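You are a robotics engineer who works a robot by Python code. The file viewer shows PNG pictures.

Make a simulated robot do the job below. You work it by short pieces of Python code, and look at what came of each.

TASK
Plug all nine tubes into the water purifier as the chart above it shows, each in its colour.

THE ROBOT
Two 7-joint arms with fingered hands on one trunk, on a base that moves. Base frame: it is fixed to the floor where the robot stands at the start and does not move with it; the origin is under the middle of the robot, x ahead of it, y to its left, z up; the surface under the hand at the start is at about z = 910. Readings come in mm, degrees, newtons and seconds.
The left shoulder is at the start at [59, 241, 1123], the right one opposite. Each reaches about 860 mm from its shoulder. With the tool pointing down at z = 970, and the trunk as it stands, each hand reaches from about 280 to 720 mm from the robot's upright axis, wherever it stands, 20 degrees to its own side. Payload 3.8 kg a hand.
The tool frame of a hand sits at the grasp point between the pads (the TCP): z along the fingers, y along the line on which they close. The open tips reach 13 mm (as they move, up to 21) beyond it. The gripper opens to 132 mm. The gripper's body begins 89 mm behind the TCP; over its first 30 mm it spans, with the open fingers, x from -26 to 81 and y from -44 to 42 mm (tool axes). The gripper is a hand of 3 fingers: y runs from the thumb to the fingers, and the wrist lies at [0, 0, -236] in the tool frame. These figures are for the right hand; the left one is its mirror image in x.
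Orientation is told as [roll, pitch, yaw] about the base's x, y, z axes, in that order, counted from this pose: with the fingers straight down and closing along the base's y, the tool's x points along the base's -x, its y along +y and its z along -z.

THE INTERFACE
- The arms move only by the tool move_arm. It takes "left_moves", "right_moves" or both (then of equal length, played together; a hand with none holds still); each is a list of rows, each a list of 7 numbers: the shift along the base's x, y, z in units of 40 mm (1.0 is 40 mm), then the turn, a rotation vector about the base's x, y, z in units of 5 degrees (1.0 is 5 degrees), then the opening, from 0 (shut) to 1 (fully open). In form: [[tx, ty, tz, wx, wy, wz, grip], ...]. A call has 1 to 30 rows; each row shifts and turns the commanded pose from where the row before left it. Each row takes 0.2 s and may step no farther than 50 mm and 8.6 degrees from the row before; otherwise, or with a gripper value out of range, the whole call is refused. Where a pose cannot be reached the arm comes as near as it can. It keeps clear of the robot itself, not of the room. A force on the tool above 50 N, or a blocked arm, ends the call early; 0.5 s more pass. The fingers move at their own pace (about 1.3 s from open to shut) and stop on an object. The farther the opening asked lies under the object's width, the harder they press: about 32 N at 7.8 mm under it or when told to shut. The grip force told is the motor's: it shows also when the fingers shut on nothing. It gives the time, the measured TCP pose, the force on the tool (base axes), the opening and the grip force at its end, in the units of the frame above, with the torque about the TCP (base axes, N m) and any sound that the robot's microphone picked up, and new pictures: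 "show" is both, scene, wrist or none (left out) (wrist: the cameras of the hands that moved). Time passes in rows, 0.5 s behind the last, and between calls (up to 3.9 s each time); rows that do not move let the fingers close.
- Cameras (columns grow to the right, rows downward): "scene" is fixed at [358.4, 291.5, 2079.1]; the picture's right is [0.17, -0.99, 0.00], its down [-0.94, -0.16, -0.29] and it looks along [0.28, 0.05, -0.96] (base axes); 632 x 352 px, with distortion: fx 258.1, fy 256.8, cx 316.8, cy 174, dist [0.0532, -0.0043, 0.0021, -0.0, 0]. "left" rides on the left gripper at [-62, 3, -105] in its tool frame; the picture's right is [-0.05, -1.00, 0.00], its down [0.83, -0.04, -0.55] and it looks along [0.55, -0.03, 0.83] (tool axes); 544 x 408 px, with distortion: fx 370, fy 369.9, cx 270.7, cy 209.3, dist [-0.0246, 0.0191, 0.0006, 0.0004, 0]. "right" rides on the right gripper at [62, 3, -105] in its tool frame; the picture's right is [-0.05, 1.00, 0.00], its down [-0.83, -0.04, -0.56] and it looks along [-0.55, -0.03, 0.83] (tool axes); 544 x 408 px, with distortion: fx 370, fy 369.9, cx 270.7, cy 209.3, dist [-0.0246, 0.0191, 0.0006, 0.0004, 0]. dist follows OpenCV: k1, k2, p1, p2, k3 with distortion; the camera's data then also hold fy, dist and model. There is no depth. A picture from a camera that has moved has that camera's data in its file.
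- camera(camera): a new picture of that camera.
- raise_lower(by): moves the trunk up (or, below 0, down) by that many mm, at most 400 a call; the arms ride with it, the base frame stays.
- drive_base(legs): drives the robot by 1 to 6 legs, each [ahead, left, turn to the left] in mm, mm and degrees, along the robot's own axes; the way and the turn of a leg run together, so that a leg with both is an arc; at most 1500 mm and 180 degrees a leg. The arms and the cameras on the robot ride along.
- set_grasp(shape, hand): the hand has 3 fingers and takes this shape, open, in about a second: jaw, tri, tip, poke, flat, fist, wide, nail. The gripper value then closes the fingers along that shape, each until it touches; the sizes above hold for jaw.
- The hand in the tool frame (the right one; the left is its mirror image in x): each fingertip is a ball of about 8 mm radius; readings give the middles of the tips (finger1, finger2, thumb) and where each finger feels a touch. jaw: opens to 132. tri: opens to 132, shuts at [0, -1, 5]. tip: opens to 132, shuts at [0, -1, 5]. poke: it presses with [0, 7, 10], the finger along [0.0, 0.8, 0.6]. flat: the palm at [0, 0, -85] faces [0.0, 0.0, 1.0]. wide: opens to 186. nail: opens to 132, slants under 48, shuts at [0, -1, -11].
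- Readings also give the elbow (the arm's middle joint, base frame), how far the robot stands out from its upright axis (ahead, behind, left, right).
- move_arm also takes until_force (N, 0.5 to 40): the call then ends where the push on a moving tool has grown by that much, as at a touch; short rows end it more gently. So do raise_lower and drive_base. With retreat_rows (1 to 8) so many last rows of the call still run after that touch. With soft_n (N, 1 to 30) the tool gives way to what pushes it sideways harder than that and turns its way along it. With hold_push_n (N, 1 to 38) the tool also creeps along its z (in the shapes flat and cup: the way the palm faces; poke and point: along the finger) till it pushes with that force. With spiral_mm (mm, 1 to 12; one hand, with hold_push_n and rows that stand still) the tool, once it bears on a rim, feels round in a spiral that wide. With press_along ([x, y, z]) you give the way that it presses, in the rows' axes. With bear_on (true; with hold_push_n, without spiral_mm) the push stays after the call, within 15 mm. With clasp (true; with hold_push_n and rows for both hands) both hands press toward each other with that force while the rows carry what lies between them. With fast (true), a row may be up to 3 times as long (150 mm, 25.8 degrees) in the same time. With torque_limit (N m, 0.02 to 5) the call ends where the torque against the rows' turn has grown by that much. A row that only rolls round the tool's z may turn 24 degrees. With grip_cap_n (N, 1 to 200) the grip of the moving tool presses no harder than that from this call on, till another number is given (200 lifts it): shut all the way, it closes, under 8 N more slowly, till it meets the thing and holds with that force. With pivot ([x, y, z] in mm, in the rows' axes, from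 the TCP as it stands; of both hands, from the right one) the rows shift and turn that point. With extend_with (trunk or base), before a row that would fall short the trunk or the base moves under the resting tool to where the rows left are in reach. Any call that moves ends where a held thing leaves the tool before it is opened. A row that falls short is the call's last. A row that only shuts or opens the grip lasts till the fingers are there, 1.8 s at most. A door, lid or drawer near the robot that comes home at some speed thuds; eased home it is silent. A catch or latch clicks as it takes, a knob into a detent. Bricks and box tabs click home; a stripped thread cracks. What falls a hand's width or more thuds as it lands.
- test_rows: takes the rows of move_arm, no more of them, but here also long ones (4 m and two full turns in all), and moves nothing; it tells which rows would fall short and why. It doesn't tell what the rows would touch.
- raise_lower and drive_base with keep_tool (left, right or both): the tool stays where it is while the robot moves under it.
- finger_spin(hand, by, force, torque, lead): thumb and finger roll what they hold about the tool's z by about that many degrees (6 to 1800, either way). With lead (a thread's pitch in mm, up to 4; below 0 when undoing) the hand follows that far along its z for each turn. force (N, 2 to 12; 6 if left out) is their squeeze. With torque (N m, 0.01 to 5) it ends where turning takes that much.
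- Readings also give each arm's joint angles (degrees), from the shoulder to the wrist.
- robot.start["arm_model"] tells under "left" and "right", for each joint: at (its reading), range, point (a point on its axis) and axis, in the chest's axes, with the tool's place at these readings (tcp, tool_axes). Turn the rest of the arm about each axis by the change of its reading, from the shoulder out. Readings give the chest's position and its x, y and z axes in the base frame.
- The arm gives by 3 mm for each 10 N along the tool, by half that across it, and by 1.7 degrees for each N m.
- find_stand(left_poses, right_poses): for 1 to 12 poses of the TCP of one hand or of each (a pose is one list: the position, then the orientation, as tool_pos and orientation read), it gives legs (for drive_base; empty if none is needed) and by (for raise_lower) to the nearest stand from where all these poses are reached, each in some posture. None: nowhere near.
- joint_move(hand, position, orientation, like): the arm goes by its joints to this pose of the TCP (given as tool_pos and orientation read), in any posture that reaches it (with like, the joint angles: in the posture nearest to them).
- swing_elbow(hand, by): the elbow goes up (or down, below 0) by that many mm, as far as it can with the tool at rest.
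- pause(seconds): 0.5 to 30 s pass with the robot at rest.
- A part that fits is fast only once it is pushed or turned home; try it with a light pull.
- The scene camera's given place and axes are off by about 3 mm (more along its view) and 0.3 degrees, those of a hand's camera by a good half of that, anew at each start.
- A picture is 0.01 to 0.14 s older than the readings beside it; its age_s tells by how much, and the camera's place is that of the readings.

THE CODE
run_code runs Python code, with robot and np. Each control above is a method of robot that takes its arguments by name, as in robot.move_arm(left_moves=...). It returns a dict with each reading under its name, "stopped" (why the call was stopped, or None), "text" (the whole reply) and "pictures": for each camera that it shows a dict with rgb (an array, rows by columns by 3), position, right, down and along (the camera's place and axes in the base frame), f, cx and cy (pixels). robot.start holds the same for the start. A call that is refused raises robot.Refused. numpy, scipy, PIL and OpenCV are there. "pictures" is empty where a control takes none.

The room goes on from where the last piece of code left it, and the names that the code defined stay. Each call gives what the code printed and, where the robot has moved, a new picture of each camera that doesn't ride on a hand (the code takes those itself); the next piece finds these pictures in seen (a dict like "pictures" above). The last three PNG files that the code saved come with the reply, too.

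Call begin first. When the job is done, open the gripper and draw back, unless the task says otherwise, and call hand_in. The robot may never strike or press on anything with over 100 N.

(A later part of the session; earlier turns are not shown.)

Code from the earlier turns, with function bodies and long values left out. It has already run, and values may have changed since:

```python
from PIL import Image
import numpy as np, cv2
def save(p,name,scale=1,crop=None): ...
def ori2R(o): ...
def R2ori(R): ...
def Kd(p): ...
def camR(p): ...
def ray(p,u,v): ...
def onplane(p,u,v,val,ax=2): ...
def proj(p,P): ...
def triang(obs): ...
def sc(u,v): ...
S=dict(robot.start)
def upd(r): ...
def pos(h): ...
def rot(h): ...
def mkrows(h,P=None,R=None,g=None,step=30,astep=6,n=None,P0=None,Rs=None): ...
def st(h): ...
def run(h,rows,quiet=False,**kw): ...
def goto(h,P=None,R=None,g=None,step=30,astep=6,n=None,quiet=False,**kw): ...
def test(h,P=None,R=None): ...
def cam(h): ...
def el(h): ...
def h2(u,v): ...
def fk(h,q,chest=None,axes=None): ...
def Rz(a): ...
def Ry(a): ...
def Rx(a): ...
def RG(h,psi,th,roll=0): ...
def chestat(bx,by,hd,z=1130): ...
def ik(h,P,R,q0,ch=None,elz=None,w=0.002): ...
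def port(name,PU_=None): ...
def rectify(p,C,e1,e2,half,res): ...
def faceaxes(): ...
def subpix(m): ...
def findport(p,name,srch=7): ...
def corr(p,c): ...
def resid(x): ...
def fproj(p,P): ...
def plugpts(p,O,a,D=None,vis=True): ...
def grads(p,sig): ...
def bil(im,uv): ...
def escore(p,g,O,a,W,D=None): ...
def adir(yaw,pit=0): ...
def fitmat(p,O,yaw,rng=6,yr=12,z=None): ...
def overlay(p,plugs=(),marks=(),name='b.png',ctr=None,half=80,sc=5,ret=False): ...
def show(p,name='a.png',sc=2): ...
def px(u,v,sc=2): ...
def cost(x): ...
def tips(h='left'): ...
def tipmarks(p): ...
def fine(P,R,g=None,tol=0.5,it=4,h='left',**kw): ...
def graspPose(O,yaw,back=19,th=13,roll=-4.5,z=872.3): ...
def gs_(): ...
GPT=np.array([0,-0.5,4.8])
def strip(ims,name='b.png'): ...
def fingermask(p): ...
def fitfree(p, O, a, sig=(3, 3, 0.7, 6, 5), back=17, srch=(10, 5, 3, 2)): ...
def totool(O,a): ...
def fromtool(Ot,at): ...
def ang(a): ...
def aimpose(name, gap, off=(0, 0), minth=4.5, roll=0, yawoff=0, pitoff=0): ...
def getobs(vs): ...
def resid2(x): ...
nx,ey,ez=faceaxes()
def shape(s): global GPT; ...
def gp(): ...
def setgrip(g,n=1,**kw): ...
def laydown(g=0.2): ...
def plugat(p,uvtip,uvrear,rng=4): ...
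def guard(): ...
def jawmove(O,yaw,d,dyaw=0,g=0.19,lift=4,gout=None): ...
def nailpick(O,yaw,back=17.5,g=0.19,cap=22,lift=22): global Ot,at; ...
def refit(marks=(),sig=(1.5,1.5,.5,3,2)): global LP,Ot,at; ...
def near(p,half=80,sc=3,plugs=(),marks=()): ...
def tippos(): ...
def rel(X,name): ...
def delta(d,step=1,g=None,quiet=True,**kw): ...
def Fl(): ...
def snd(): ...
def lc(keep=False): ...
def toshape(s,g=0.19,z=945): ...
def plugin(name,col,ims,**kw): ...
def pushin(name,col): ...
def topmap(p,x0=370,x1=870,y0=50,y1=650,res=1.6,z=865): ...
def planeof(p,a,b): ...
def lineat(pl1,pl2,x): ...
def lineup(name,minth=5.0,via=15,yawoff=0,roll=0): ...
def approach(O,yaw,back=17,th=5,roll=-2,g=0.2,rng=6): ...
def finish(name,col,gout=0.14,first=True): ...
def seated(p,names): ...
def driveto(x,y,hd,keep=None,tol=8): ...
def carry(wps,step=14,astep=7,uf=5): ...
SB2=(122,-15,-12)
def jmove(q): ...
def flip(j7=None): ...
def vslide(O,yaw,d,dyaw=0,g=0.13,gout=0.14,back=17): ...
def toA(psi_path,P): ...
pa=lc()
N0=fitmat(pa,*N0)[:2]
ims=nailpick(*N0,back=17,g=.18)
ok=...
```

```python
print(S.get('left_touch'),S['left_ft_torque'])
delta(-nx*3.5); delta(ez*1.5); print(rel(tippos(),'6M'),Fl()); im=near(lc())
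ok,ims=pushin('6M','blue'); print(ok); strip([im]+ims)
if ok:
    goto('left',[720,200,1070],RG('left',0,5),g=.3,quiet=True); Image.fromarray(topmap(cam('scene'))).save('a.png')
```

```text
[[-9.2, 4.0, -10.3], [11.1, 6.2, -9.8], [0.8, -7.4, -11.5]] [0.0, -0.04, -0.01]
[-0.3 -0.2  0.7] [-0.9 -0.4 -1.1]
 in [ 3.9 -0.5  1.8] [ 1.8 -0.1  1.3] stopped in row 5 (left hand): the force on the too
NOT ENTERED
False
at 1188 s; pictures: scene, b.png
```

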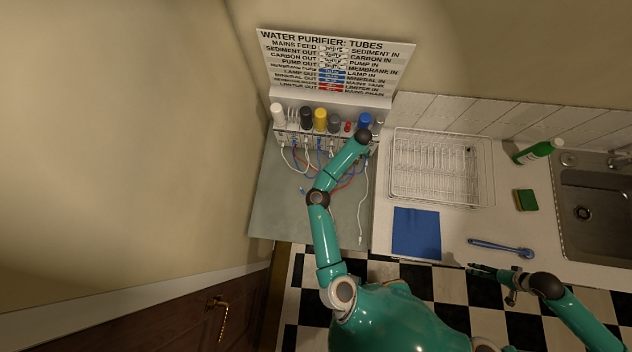

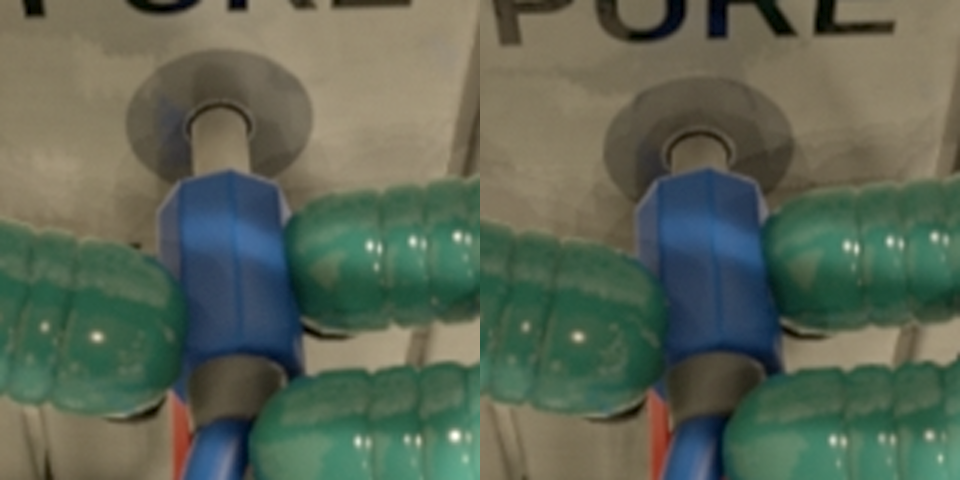

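```python
def pushhome(name,col):
    ok=False
    for i in range(12):
        delta(nx*2,until_force=9); print('  ',rel(tippos(),name),Fl(),S['left_gripper_width'],(S['stopped'] or '')[:30],snd())
        if any('snap' in l for l in snd()): ok=True; break
        if Fl()[0]<-19: break
    im=near(lc(),sc=3)
    if not ok: print('NO SNAP',S.get('left_touch')); return False,[im]
    return finish(name,col),[im]
ok,ims=pushhome('6M','blue'); print(ok); strip(ims)
if ok:
    goto('left',[720,200,1070],RG('left',0,5),g=.3,quiet=True); Image.fromarray(topmap(cam('scene'))).save('a.png')
```

```text
[ 4.4 -0.2  2. ] [-5.5 -1.  -0.7] 5.2  []
   [4.5 0.5 1.3] [-6.4 -1.2 -0.5] 5.1  []
   [6.3 0.  1.6] [-8.7 -0.5  0.6] 5.1  []
   [ 7.8 -0.   3.1] [-12.3  -0.7   2.3] 5.2  []
   [ 8.2 -0.1  2.9] [-15.6   0.4   1.6] 5.2  []
   [ 8.5 -0.9  1.9] [-20.5  -0.5   2.4] 5.3  []
NO SNAP [[-9.4, 5.7, -10.3], [10.4, 5.7, -10.0], [1.6, -7.3, -10.8]]
False
at 1192 s; pictures: scene, b.png
```

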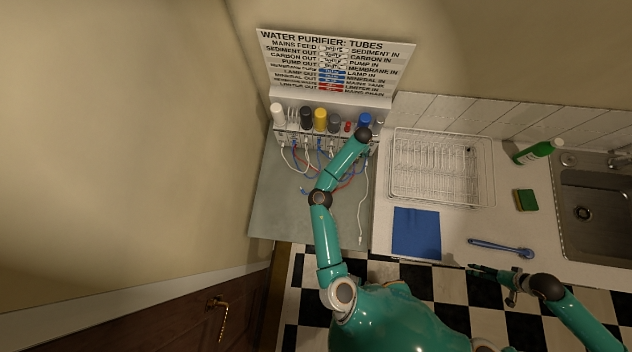

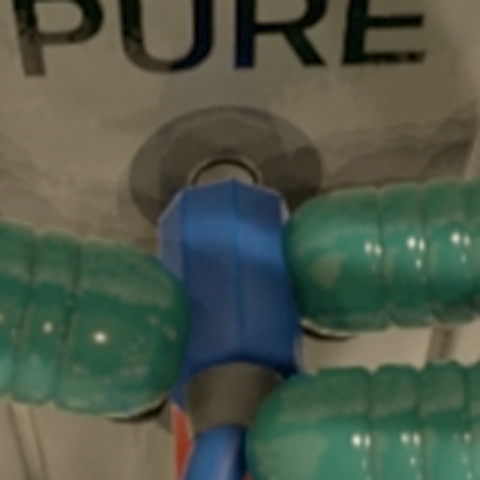

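```python
for i in range(10):
    if Fl()[0]>-2: break
    delta(-nx*1.5)
print(Fl(),S['left_ft_torque'],rel(tippos(),'6M'))
setgrip(0.15,2); print(Fl()); p=lc()
O1,a1,x,w=fitfree(p,port('6M')-nx*7,nx,sig=(3,.7,.3,2,2)); print(x,w,rel(O1,'6M'),rel(gp(),'6M'))
strip([near(p,plugs=[(O1,a1)],half=100,sc=4)])
```

```text
[-0.  -2.8  1.2] [0.02, 0.09, -0.05] [6.8 1.  2.4]
[-0.5  0.1 -0.1]
[-0.2  0.4 -0.  -0.7  2.3] 73.55788794836391 [-7.2  0.1  0.7] [-24.7   1.7   0.3]
at 1197 s; pictures: scene, b.png
```

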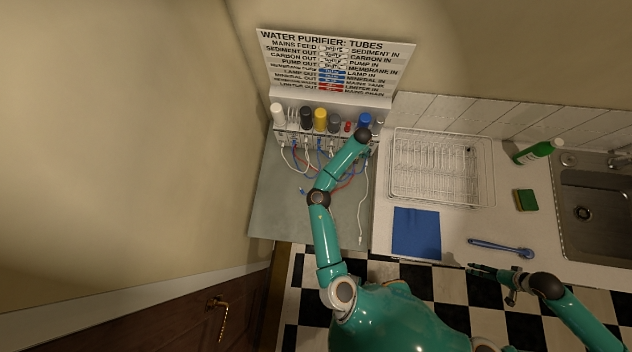

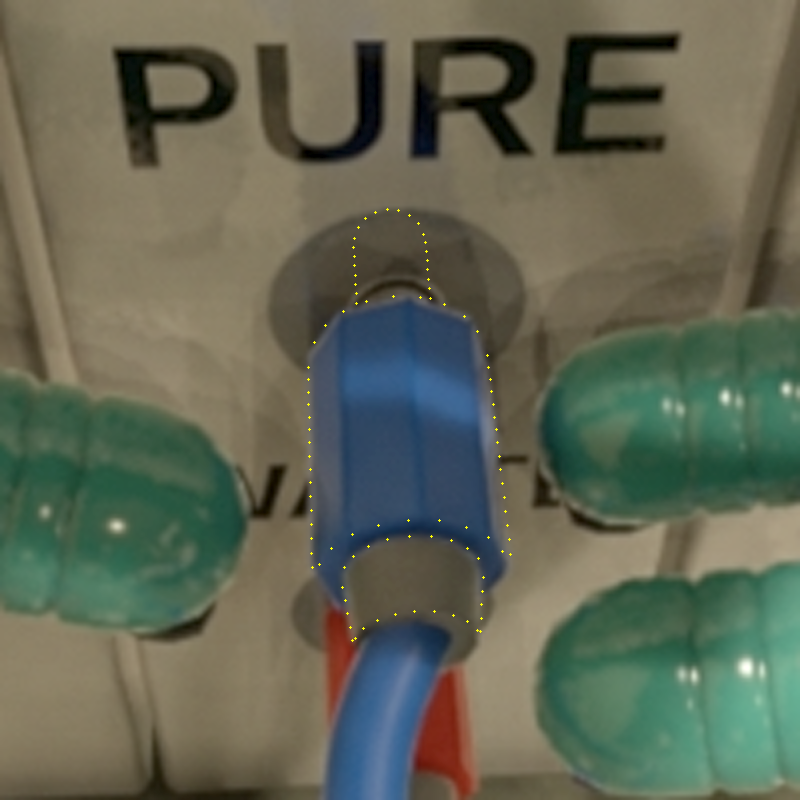

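```python
delta(-ey*2.0+ez*1.2)
setgrip(0,4,grip_cap_n=22); upd(robot.pause(seconds=0.5)); print(Fl(),S['left_ft_torque'],S['left_gripper_force'],S['left_gripper_width'])
Ot,at=totool(port('6M')-nx*7.2,nx); print(Ot,at*100)
def pushhome(name,col,lim=19):
    ok=False
    for i in range(14):
        F=Fl(); side=np.clip(F[1:]*.15,-.4,.4)*(np.abs(F[1:])>1.2)
        delta(nx*2+ey*side[0]+ez*side[1],until_force=9); print('  ',rel(tippos(),name),Fl(),S['left_ft_torque'],S['left_gripper_width'],(S['stopped'] or '')[:30],snd())
        if any('snap' in l for l in snd()): ok=True; break
        if Fl()[0]<-lim: break
    im=near(lc(),sc=3)
    if not ok: print('NO SNAP',S.get('left_touch')); return False,[im]
    return finish(name,col),[im]
ok,ims=pushhome('6M','blue'); print(ok); strip(ims)
if ok:
    goto('left',[720,200,1070],RG('left',0,5),g=.3,quiet=True); Image.fromarray(topmap(cam('scene'))).save('a.png')
```

```text
[-1.3 -0.8  0.3] [-0.01, -0.03, -0.02] 15.3 6.1
[17.1 -4.1 -8.2] [ 98.9 -11.8   8.8]
   [ 9.6 -0.1 -0.2] [-5.7 -0.   1.9] [0.01, -0.07, -0.01] 5.1  []
   [ 9.9 -0.  -0. ] [-8.3 -1.2  1.2] [0.0, -0.1, 0.01] 5.2  []
   [11.2 -0.1  0.4] [-11.5  -0.1   0.7] [0.05, -0.1, 0.01] 5.2  []
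   [14.3  1.5 -0.1] [-10.8  -1.6   1.6] [-0.01, -0.13, -0.01] 5.2  []
   [15.6 -0.4 -1. ] [-11.5  -0.7   2.7] [0.0, -0.09, -0.01] 5.2  ['heard: snap']
 pull [ 4.8 -1.6  1. ] moved -2.2 []
left pos [808.7 189.5 977.2] ori [  0.2   5.2 176.2] F [-0.6 -0.3 -0.2] w 19.1 gf 0.1 stop None
True
at 1214 s; pictures: scene, b.png, a.png
```

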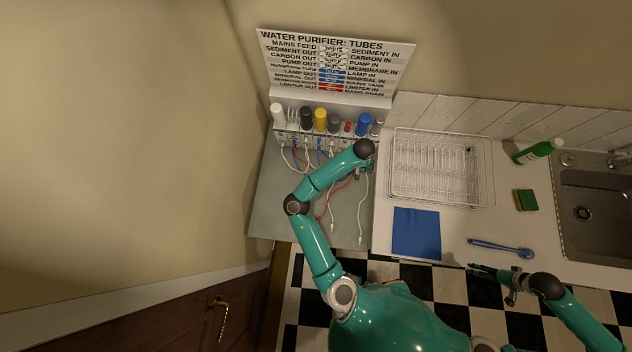

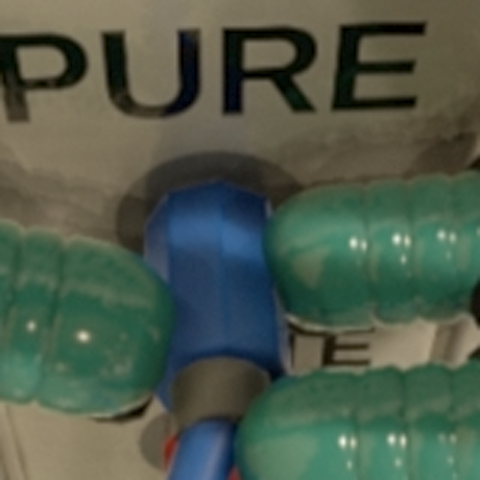

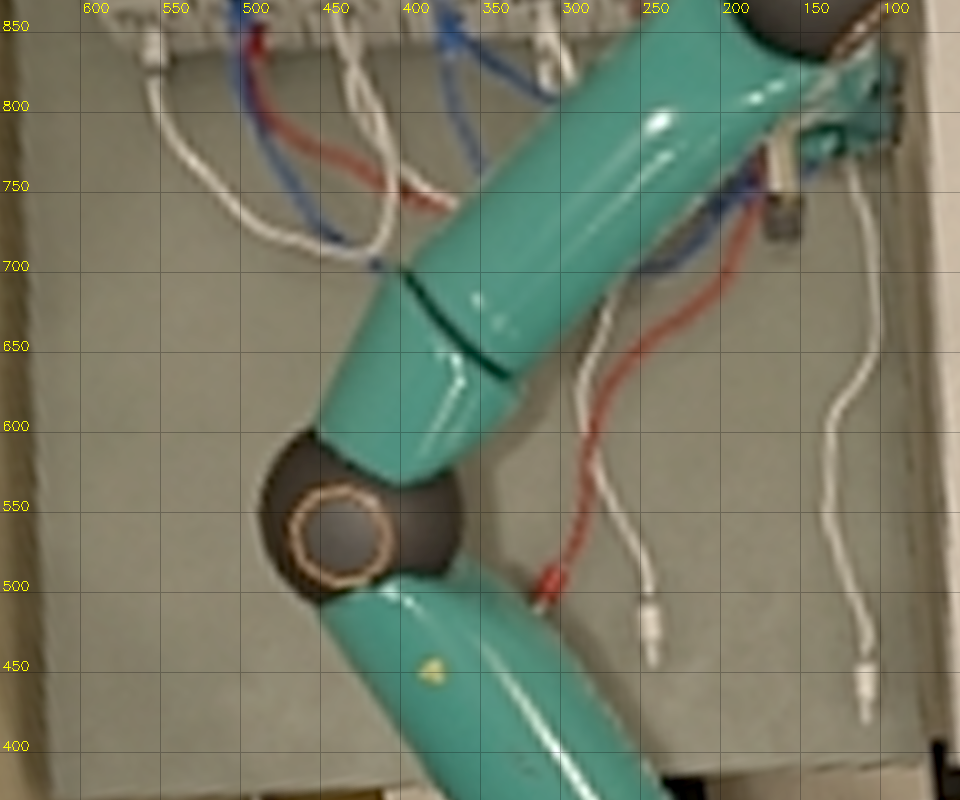

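```python
toA([-60,-120,-170,-215],[600,360,1000]); setgrip(1); pa=lc(); show(pa)
Image.fromarray(topmap(pa,480,760,250,560,res=3,z=866)).save('b.png')
```

```text
base [31.2, -69.0, -5.2] elbow [346.3, 382.0, 1205.5]
left pos [ 597.7  359.4 1000.9] ori [  0.1   4.8 -35. ] F [ 0.1 -0.7  0.1] w 38.9 gf 0.0 stop None
  elbow [324.4, 406.8, 1181.2] joints [94.6, 82.9, -60.6, 71.6, -86.3, 104.5, -108.0] out [618.0, 280.0, 564.0, 598.0] chest [54.6, -70.5, 1126.2] [31.0, -69.1, -5.1]
at 1228 s; pictures: scene, a.png, b.png
```

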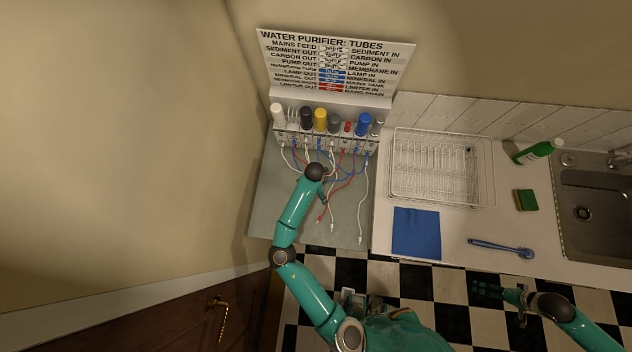

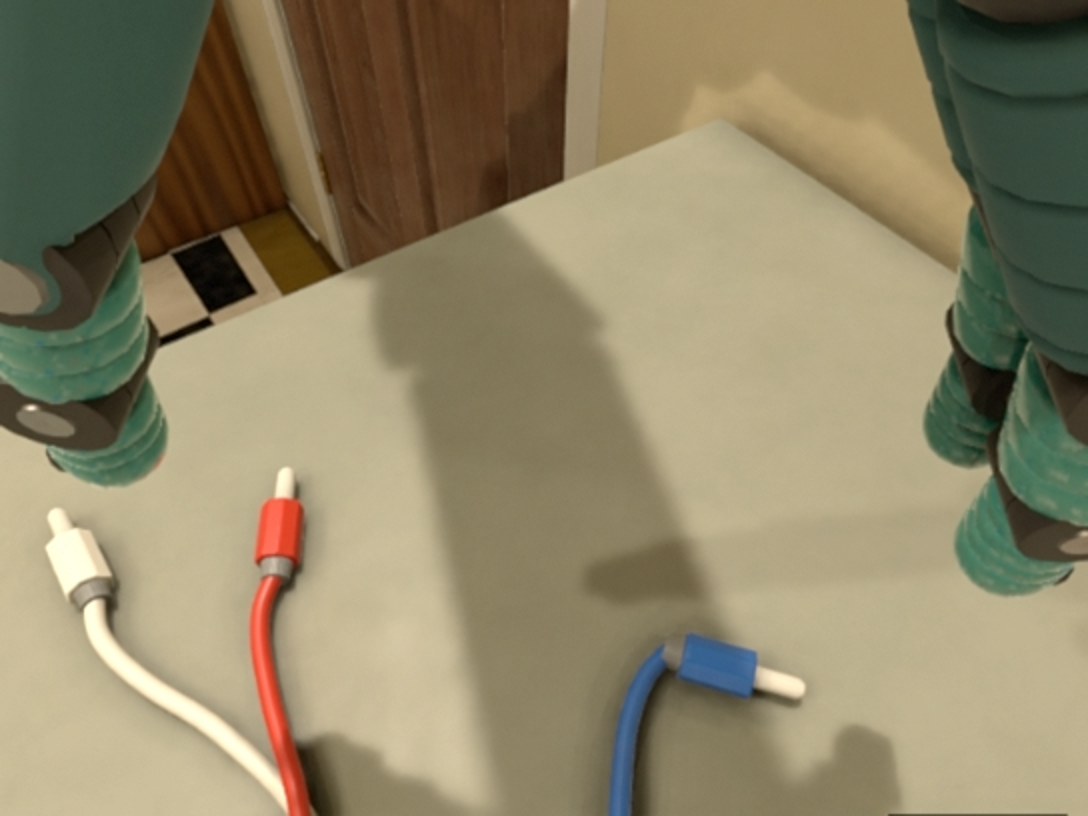

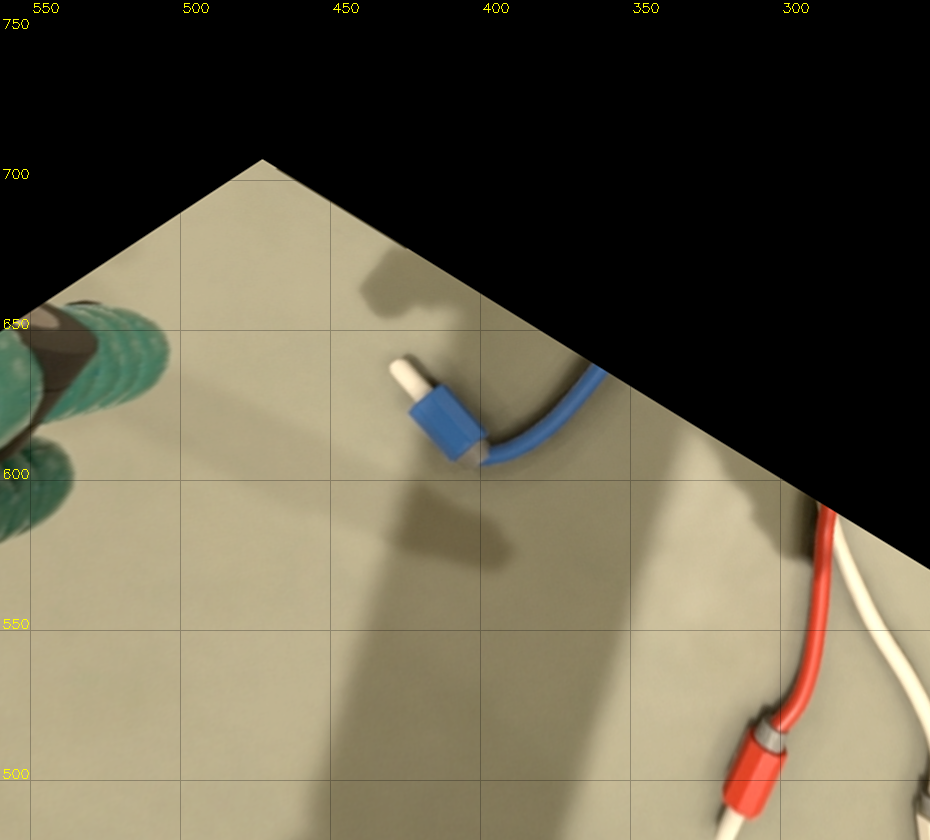

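```python
F0=plugat(pa,(806,691),(665,650))
HY=0
def graspPose(O,yaw,back=19,th=13,roll=-4.5,z=872.3):
    R=RG('left',yaw+HY,th,roll); GP=O-adir(yaw)*back; GP[2]=z
    return GP-R@GPT,R
goto('left',[615,395,960],RG('left',-170,5),quiet=True); toshape('jaw',.19)
goto('left',[618,405,945],RG('left',-133,5),quiet=True); el('left')
HY=180
O,y,ims=vslide(*F0,(-14,-4),dyaw=80,g=.19,gout=.19,back=13); F0=(O,y); strip(ims)
HY=0
goto('left',[610,395,980],RG('left',-130,5),quiet=True); goto('left',[615,385,960],RG('left',-215,5),quiet=True); toshape('nail',1); el('left'); pa=lc(); show(pa)
```

```text
plug [627.5 416.9 868.2] 41.8 0.211 len 44.0
  elbow [337.0, 406.0, 1157.9] joints [88.5, 79.9, -60.5, 55.8, -83.8, 97.7, -39.9] out [607.0, 280.0, 611.0, 598.0] chest [54.8, -70.5, 1126.2] [31.0, -69.1, -5.1]
fit [629.1 418.  868.2] 41.8 0.255
fit [628.1 417.9 868.2] 41.9 0.265
gp [616.8 408.9 870.1] [-0.3, 0.1, 0.2] [None, None, [-5.3, -24.1, 14.0]]
now at [597.8 418.2 868.2] 114.5 0.226 j7 37.3
  elbow [336.5, 400.2, 1157.5] joints [88.5, 79.5, -57.1, 64.2, -90.6, 101.6, -113.7] out [632.0, 280.0, 585.0, 598.0] chest [54.7, -70.6, 1126.2] [31.0, -69.1, -5.1]
at 1259 s; pictures: scene, b.png, a.png
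```

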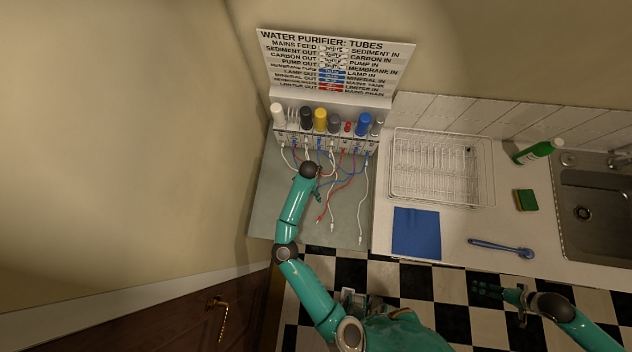

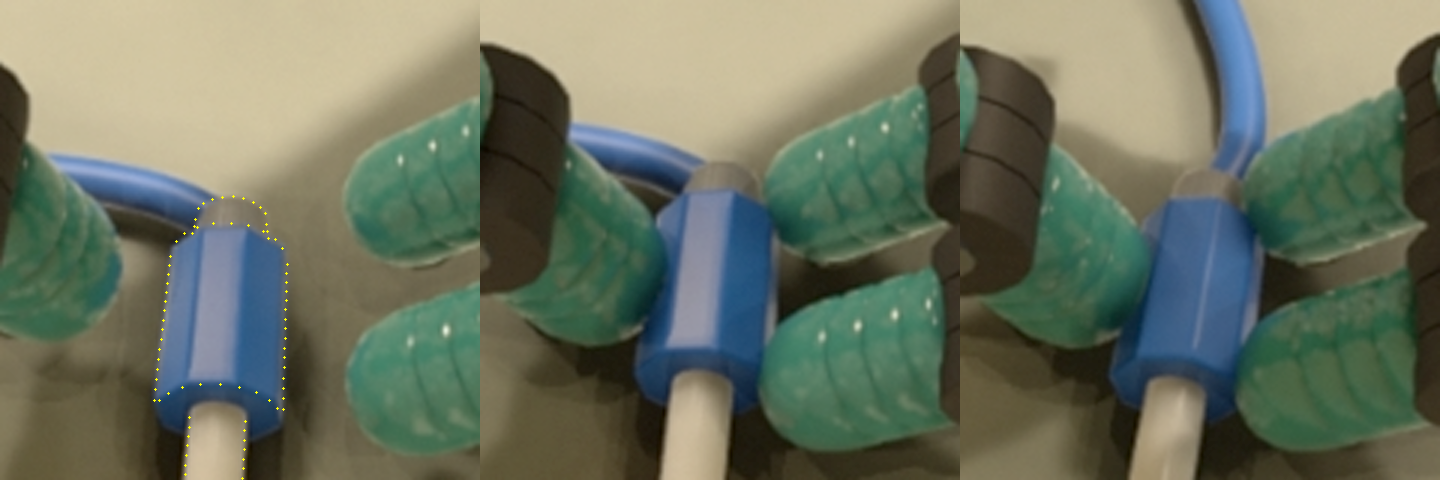

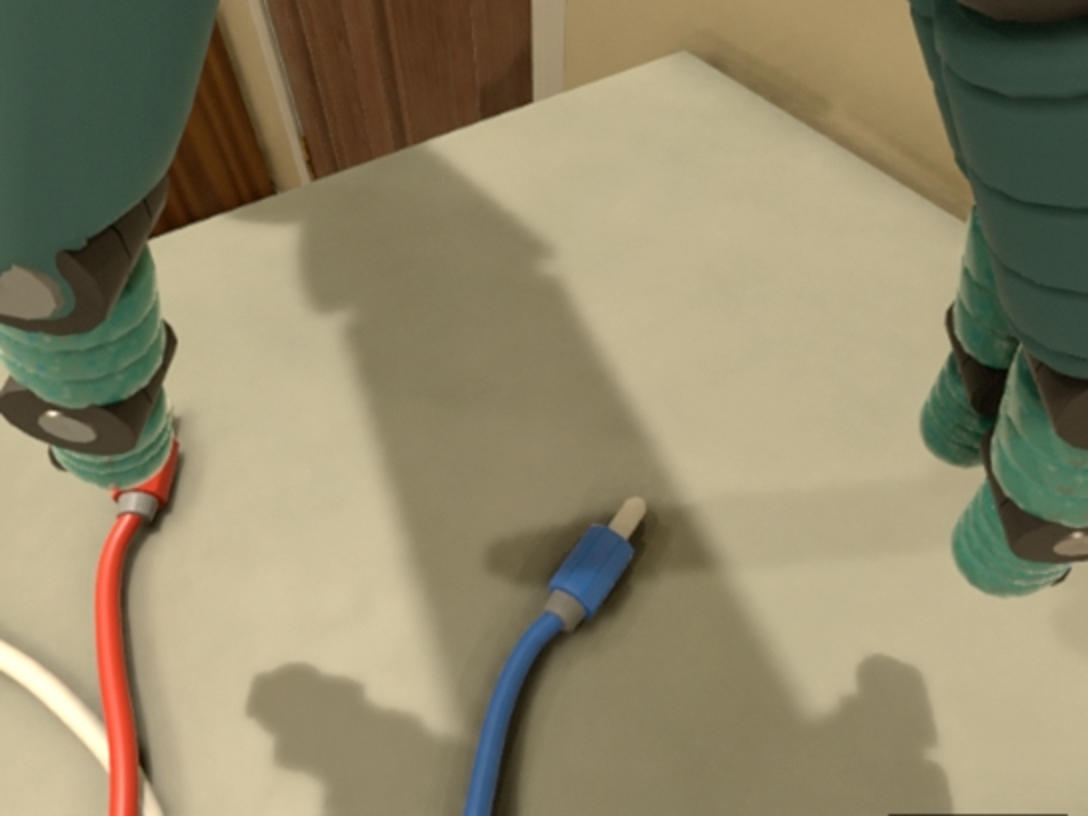

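```python
def pushin(name,col):
    e=rel(tippos(),name)[0]
    delta(nx*(7-e),step=1.5,until_force=8); print(' in',rel(tippos(),name),Fl(),(S['stopped'] or '')[:50])
    ims=[near(lc(),sc=3)]
    if rel(tippos(),name)[0]<4.0: print('NOT ENTERED'); return False,ims
    ok,i2=pushhome(name,col); return ok,ims+i2
F0=fitmat(pa,*F0)[:2]; setgrip(.18)
ims=nailpick(*F0,back=16.8,g=.18)
if ims:
    strip(ims,'a.png')
    ok=carry([(600,375,955,150),(575,290,1010,200),(590,200,1030,250),(665,140,1030,305)],step=18)
    if ok: driveto(*SB2,keep='left'); ok=carry([(775,130,1008,350)])
    if ok: ok=plugin('7T','blue',[refit(sig=(2,2,.5,4,2))],via=10)
```

```text
fit [596.9 417.4 868.2] 114.4 0.233
fit [597.4 414.9 868.2] 114.5 0.244
gp [603.7 398.7 869. ] [0.5, -0.1, 0.8] [None, None, [-3.0, -17.9, -2.9]]
closed [ 1.1 -0.2  0.   5.6  0.7] 61 [17.2 -2.2 -9.6] [99.2 -9.7  7.5]
left pos [606.4 400.3 878.6] ori [  2.    5.1 -65.3] F [-0.4  0.4 -0.2] w 8.2 gf 15.0 stop None
  tips [[-12.4, 10.7, -10.7], [11.8, 11.8, -11.0], [-0.2, -12.9, -12.7]] touch [[-8.5, 6.0, -10.8], [11.0, 6.8, -9.8], [0.9, -7.0, -12.5]] T [-0.02, 0.01, 0.05]
refit [-0.1 -0.3 -0.   1.5  0.3] 56 [17.  -2.3 -9.7] [ 99.  -12.3   6.9]
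 at [599.9 376.2 953.6] F [0.6, 0.0, 0.2] w 7.6 gf 15.3 j [ -87.6   98.5 -105.4] el [321.1, 413.7, 1155.3]  []
 at [ 575.1  289.2 1011.9] F [0.1, 0.4, 0.0] w 7.6 gf 15.8 j [-80.7 105.  -40.3] el [326.2, 410.5, 1172.5]  []
 at [ 588.6  198.3 1028.3] F [-0.6, -1.3, 0.3] w 7.6 gf 15.4 j [-78.9 101.9  21.1] el [354.3, 382.7, 1180.1]  []
 at [ 664.7  141.9 1030.7] F [-0.2, 0.2, 0.4] w 7.5 gf 15.8 j [-86.7  99.5  73. ] el [406.1, 307.2, 1180.6]  []
base [121.2, -15.1, -12.0] elbow [488.5, 397.9, 1191.3]
 at [ 776.5  130.4 1007.6] F [-0.1, -0.4, 0.2] w 7.6 gf 15.5 j [-89.7  96.8 125.9] el [535.3, 324.8, 1176.4]  []
refit [ 0.2  0.  -0.1  1.5  1.3] 58 [ 17.2  -2.8 -10. ] [ 98.8 -14.9   4.6]
refit [-0.1 -0.2 -0.1 -0.3 -0.7] 51 [17.2 -2.5 -9.7] [ 98.8 -14.3   5.9]
refit [ 0.2  0.3 -0.   0.8  0.8] 52 [17.3 -3.  -9.9] [ 98.7 -15.7   4.4]
7T score 0.88 port [ 0.  -0.2 -0.8] tip [-8.6 -0.4 -0.5] axis [3.7 2.3]
 in [3.9 1.6 0.6] [-6.2 -0.6  0.4] 
   [ 6.   1.3 -0.8] [-3.7  0.1  0.3] [0.04, -0.05, -0.01] 7.1  []
   [ 8.5  0.9 -0.3] [-8.8 -0.5  1.7] [0.0, -0.04, 0.02] 7.1  []
   [ 8.2 -0.8  0.2] [-11.4  -0.1   1. ] [-0.02, -0.07, -0.02] 7.1  []
   [9.9 1.3 0.8] [-13.4   0.6   1.6] [0.0, -0.12, -0.01] 7.1  []
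   [12.2  0.8  0.5] [-12.2   0.1   1.9] [0.0, -0.08, 0.0] 6.7  []
   [14.2 -0.1  0.9] [-13.7   2.   -0.7] [0.01, -0.08, 0.0] 7.1  ['heard: snap']
 pull [ 4.5 -1.8  1.3] moved -0.8 []
left pos [ 810.8  130.7 1019.6] ori [  0.1   5.3 174.8] F [0.5 0.1 0.6] w 19.5 gf 0.0 stop None
OK {'0B': 'white', '1B': 'red', '2B': 'white', '3B': 'blue', '7B': 'blue', '6B': 'red', '4B': 'white', '5B': 'red', '1M': 'blue', '3T': 'blue', '4T': 'white', '2T': 'white', '6M': 'blue', '7T': 'blue'}
at 1318 s; pictures: scene, a.png, b.png
```

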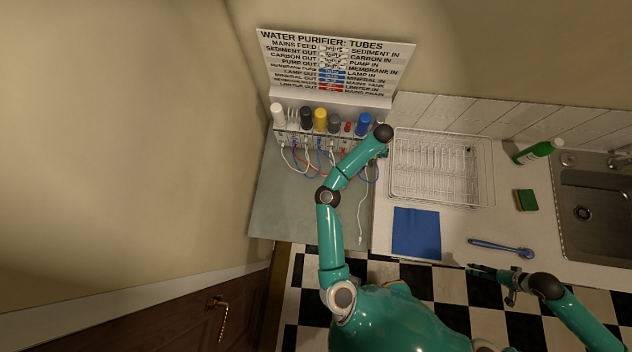

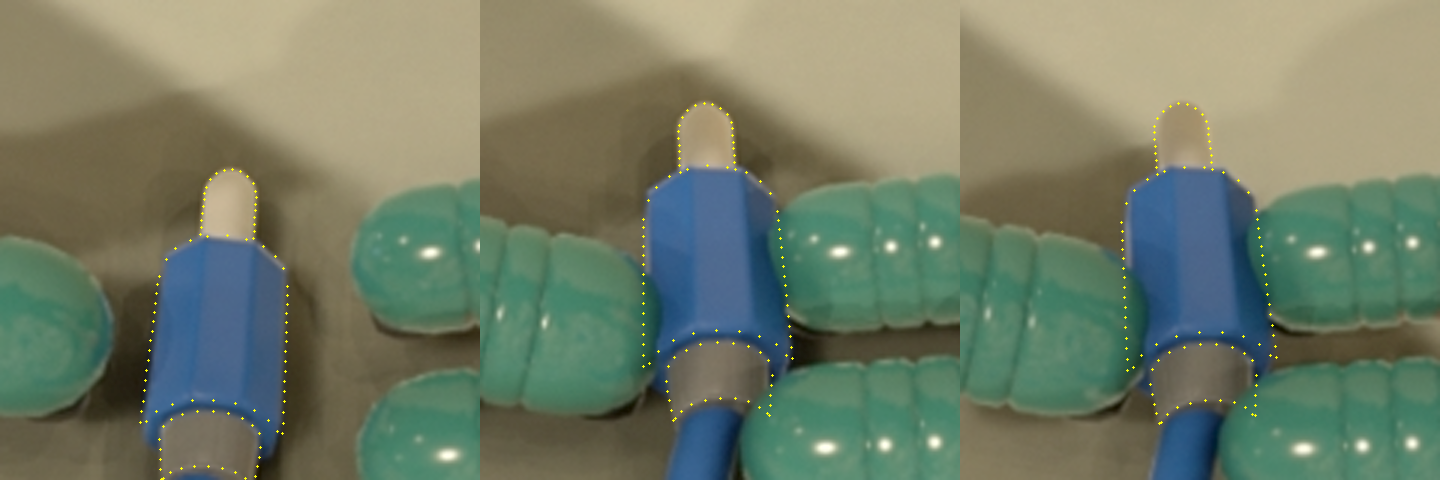

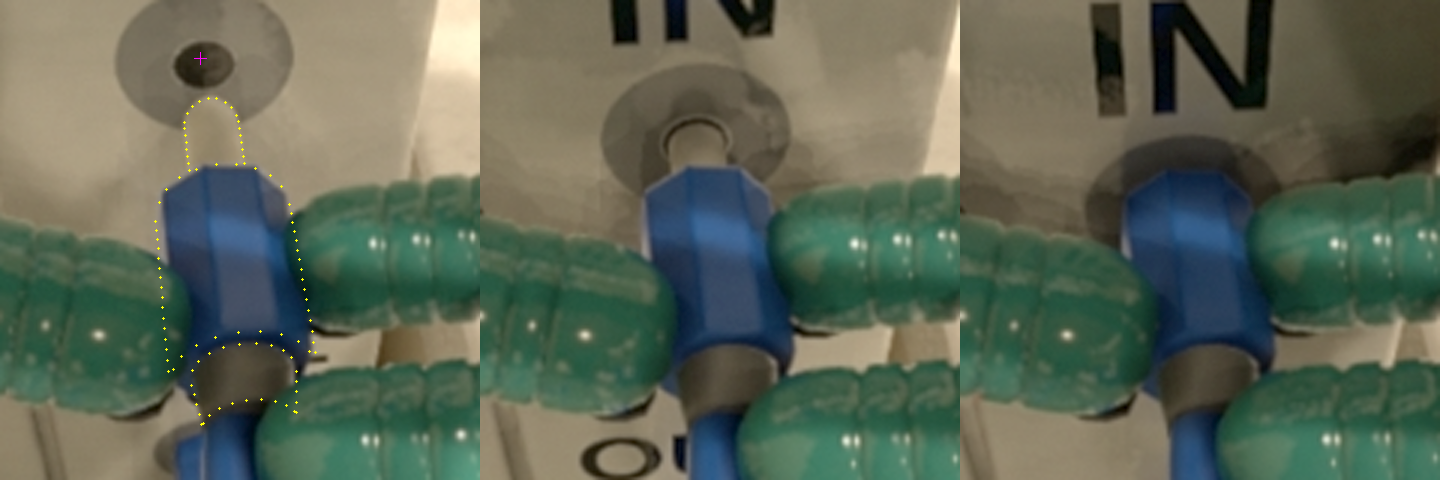

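```python
goto('left',[760,170,1060],quiet=True)
toA([-45,-90],[500,200,1150]); flip(80)
goto('left',[480,60,1120],RG('left',120,5),quiet=True); Image.fromarray(topmap(cam('scene'))).save('b.png')
goto('left',[510,290,975],RG('left',155,5),g=1); setgrip(1); el('left'); pa=lc(); show(pa)
```

```text
base [32.9, -66.8, -4.7] elbow [376.2, 342.3, 1203.1]
left pos [ 499.1  200.1 1148.5] ori [-0.2  4.8 90.2] F [ 0.5 -0.1  0.1] w 37.6 gf 0.1 stop None
  elbow [301.9, 402.5, 1250.0] joints [118.9, 86.5, -62.5, 96.8, -63.8, 110.8, 50.2] out [523.0, 280.0, 557.0, 598.0] chest [54.9, -70.9, 1124.2] [32.7, -67.0, -4.7]
None [117.2  86.4 -62.   97.   -9.3  44.2  58.3] [ 519.   -16.2 1372.7]
None [118.4  86.6 -61.3  97.1  62.3 -44.9  70.8] [ 719.4  156.7 1370.5]
None [ 118.8   86.5  -62.3   96.8  116.2 -110.9   79.9] [ 497.1  200.  1153.9]
left pos [510.7 289.8 973.1] ori [ -0.1   4.7 -25.4] F [ 0.7  0.1 -1. ] w 130.6 gf 0.1 stop None
  elbow [270.9, 434.8, 1219.3] joints [105.8, 94.0, -81.7, 102.2, 105.2, -91.4, 100.4] out [547.0, 280.0, 593.0, 598.0] chest [53.2, -71.4, 1129.1] [32.7, -66.9, -4.7]
at 1337 s; pictures: scene, b.png, a.png
```

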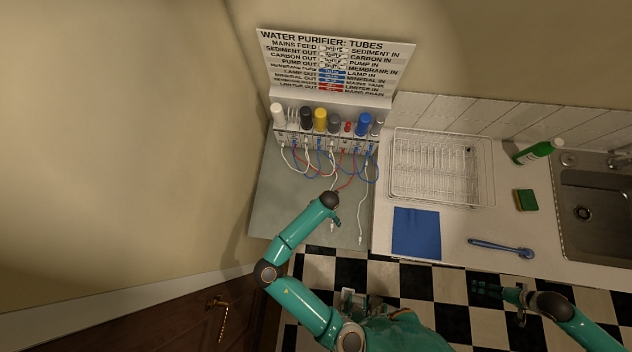

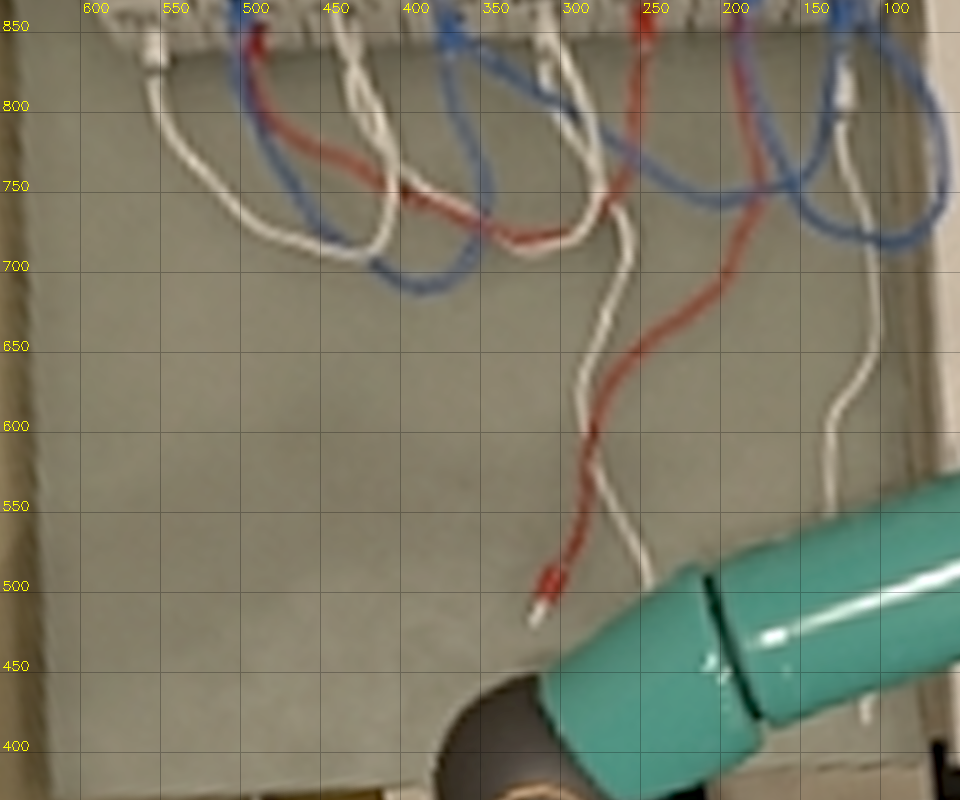

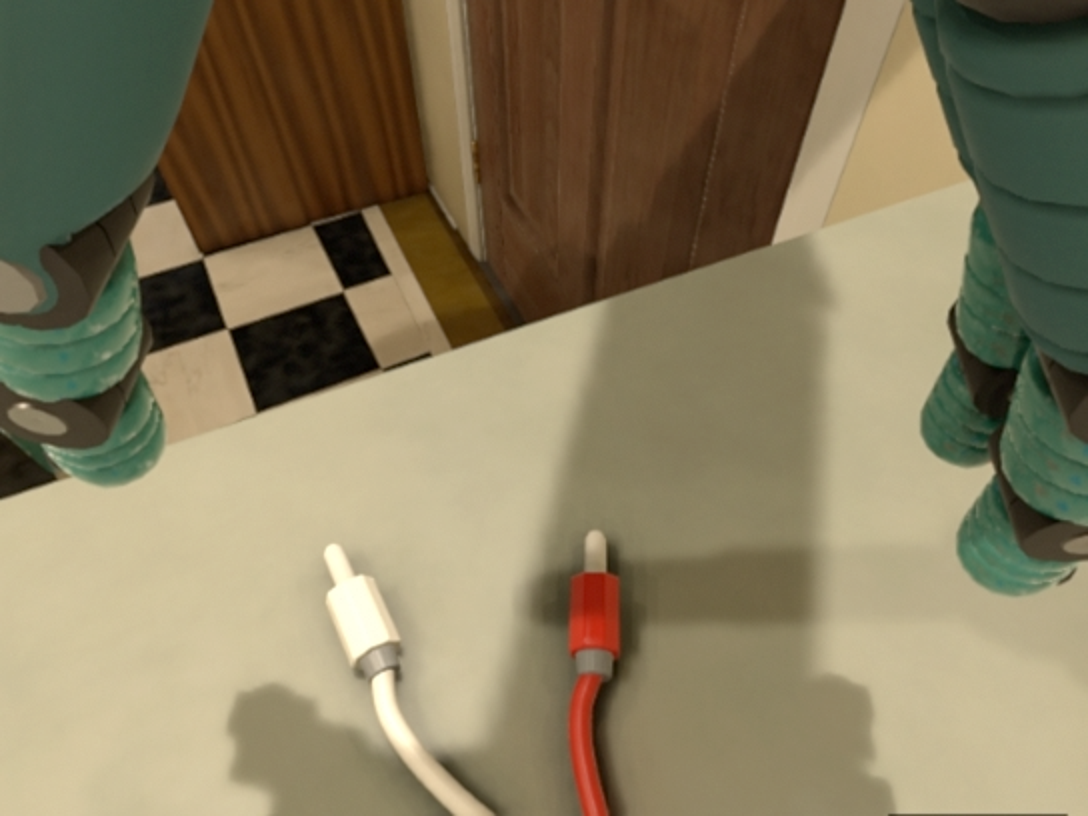

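```python
N5=plugat(pa,(596,530),(594,677)); N6=plugat(pa,(331,543),(384,674)); setgrip(.17)
ims=nailpick(*N5,back=16.8,g=.17)
if ims:
    strip(ims,'a.png')
    ok=carry([(555,320,945,120),(620,325,990,80),(680,290,1015,35)],step=18)
    if ok: driveto(*SB2,keep='left'); ok=carry([(770,255,1012,5),(800,250,1006,-3)])
    if ok: ok=plugin('5T','red',[refit(sig=(2,2,.5,4,2))],via=6)
```

```text
plug [494.  312.4 868.2] 155.1 0.224 len 45.0
plug [469.3 244.4 868.2] -172.3 0.209 len 45.0
fit [495.6 312.9 868.2] 155.0 0.229
fit [494.4 311.5 868.2] 155.0 0.234
gp [510.3 304.8 869.1] [0.8, -0.3, 0.0] [[-15.8, 13.9, -3.3], None, None]
closed [-0.8 -0.1 -0.   3.4  0.1] 60 [ 16.1  -1.8 -10.1] [99.5 -5.8  8.3]
left pos [510.3 307.6 877.9] ori [  1.9   4.9 -24.7] F [ 0.3 -0.2 -0.6] w 7.4 gf 16.6 stop None
  tips [[-12.4, 10.2, -10.7], [12.3, 12.4, -10.6], [-0.5, -12.7, -13.2]] touch [[-8.6, 5.2, -10.3], [10.5, 5.4, -10.1], [-0.1, -8.2, -11.2]] T [0.01, 0.0, -0.01]
refit [-0.1  0.  -0.1  1.2  1.2] 55 [ 16.   -2.2 -10.5] [99.5 -7.9  6.1]
 at [555.3 318.5 944.5] F [-0.3, 0.3, -1.1] w 6.8 gf 15.6 j [ 99.1 -86.3  59.9] el [291.1, 422.7, 1201.9]  []
 at [619.9 325.1 989.4] F [0.0, 0.6, 0.2] w 6.8 gf 15.5 j [ 97.3 -91.3  12.2] el [332.2, 394.6, 1204.4]  []
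 at [ 679.1  290.7 1015.9] F [-0.9, -0.7, -0.2] w 6.8 gf 15.5 j [ 95.1 -92.5 -36.7] el [372.4, 344.8, 1205.2]  []
base [115.7, -19.7, -11.8] elbow [417.3, 451.3, 1223.6]
 at [ 770.   254.4 1012.5] F [0.1, -0.5, 0.5] w 6.8 gf 15.5 j [ 97.  -91.  -51.8] el [486.4, 388.5, 1202.2]  []
 at [ 801.1  250.  1005.1] F [-0.8, -0.2, 0.2] w 6.8 gf 15.2 j [ 98.8 -89.7 -66. ] el [504.3, 360.6, 1204.7]  []
refit [-0.6 -0.1 -0.1  1.4  1.5] 56 [ 15.4  -2.4 -10.9] [ 99.4 -10.2   3.4]
refit [-0.3  0.1 -0.   0.1  0.7] 49 [ 15.1  -2.5 -11.1] [ 99.4 -10.4   2.3]
refit [ 0.1 -0.1 -0.1 -0.2 -0.4] 51 [ 15.2  -2.4 -10.9] [ 99.4 -10.2   3. ]
5T score 0.91 port [-0.  -0.1 -1.1] tip [-9.9 -0.7  0.1] axis [2.9 3.6]
 in [4.2 0.3 0.8] [-5.2  1.2  0.4] 
   [6.6 1.2 1.1] [-7.1  0.3  2. ] [0.02, -0.07, -0.02] 6.4  []
   [7.5 0.1 1. ] [-12.8   0.1   1.1] [0.03, -0.15, 0.02] 6.4  []
   [9.1 1.  1.9] [-13.6   0.7   2. ] [0.01, -0.08, 0.02] 6.4  []
   [10.  1.  2.] [-14.2   0.1   0.7] [-0.02, -0.12, 0.03] 6.4  []
   [13.   0.1  2.1] [-11.5   0.5   0.4] [0.0, -0.07, -0.01] 6.4  ['heard: snap']
 pull [ 6.1 -0.2  4.4] moved -1.9 []
left pos [ 806.4  250.2 1019.8] ori [  0.    5.5 177.1] F [0.5 0.4 0.6] w 18.9 gf 0.2 stop None
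OK {'0B': 'white', '1B': 'red', '2B': 'white', '3B': 'blue', '7B': 'blue', '6B': 'red', '4B': 'white', '5B': 'red', '1M': 'blue', '3T': 'blue', '4T': 'white', '2T': 'white', '6M': 'blue', '7T': 'blue', '5T': 'red'}
at 1388 s; pictures: scene, a.png, b.png
```

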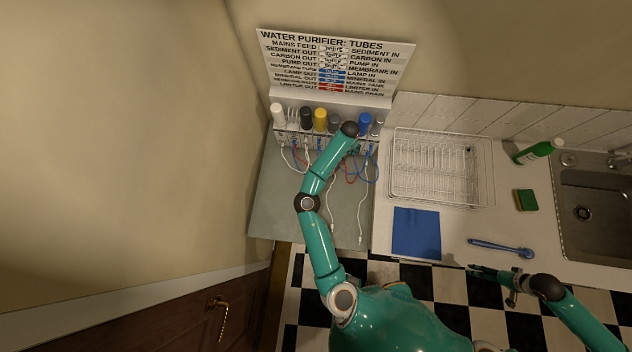

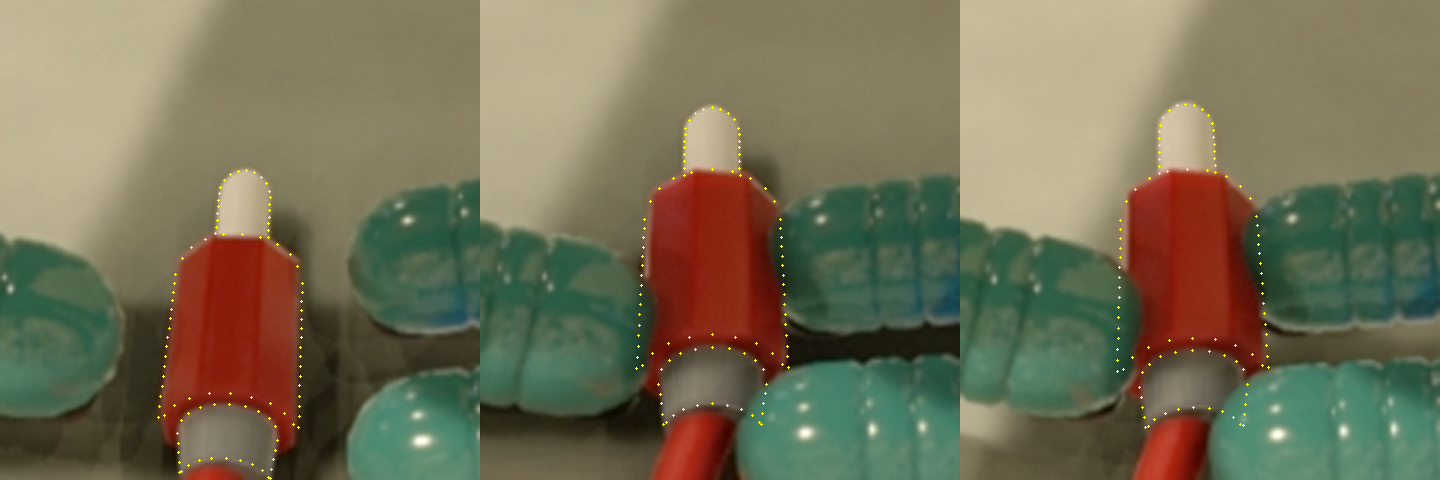

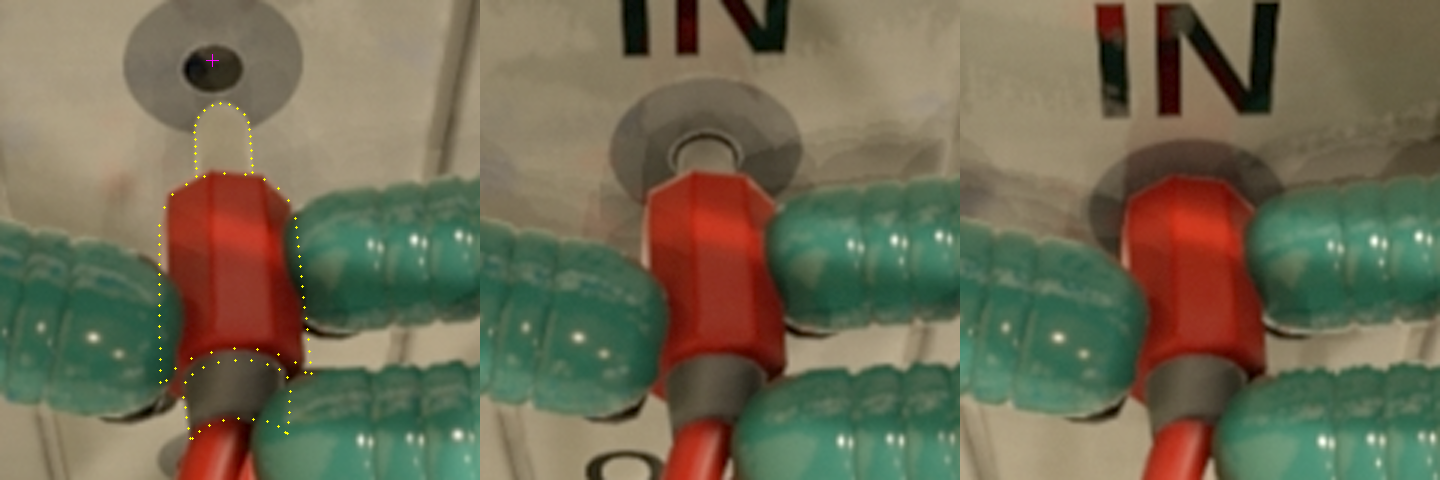

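```python
goto('left',[760,245,1060],quiet=True)
toA([45,90],[500,200,1150]); flip(-10)
goto('left',[470,60,1120],RG('left',-150,5),quiet=True); Image.fromarray(topmap(cam('scene'))).save('b.png')
goto('left',[495,200,975],RG('left',-175,5),g=1); setgrip(1); el('left'); pa=lc(); show(pa)
```

```text
base [32.4, -68.8, -4.8] elbow [348.9, 375.0, 1224.2]
left pos [ 500.9  197.1 1151.7] ori [ -0.2   5.  -90.1] F [-0.6  0.2 -0.1] w 38.5 gf 0.1 stop None
  elbow [311.7, 380.0, 1283.8] joints [132.2, 83.5, -79.6, 98.0, 114.2, -111.9, 50.9] out [521.0, 280.0, 543.0, 598.0] chest [56.5, -71.0, 1126.6] [32.2, -68.9, -4.8]
None [137.6  83.6 -87.9  98.   60.3 -41.7  35. ] [ 727.2  113.8 1353.5]
None [134.6  83.5 -82.3  97.6 -10.1  44.9   7.1] [ 515.4  -52.6 1344.1]
None [132.8  83.4 -81.   98.  -65.7 111.3 -10.1] [ 500.6  198.1 1153.6]
left pos [495.3 202.2 975.4] ori [-0.2  5.5  4.6] F [-1.2  0.1 -0.7] w 132.2 gf 0.1 stop None
  elbow [304.0, 415.0, 1225.5] joints [111.5, 88.4, -84.2, 109.8, -70.7, 88.8, -35.7] out [537.0, 280.0, 578.0, 598.0] chest [55.1, -69.6, 1127.4] [32.2, -68.9, -4.8]
at 1406 s; pictures: scene, b.png, a.png
```

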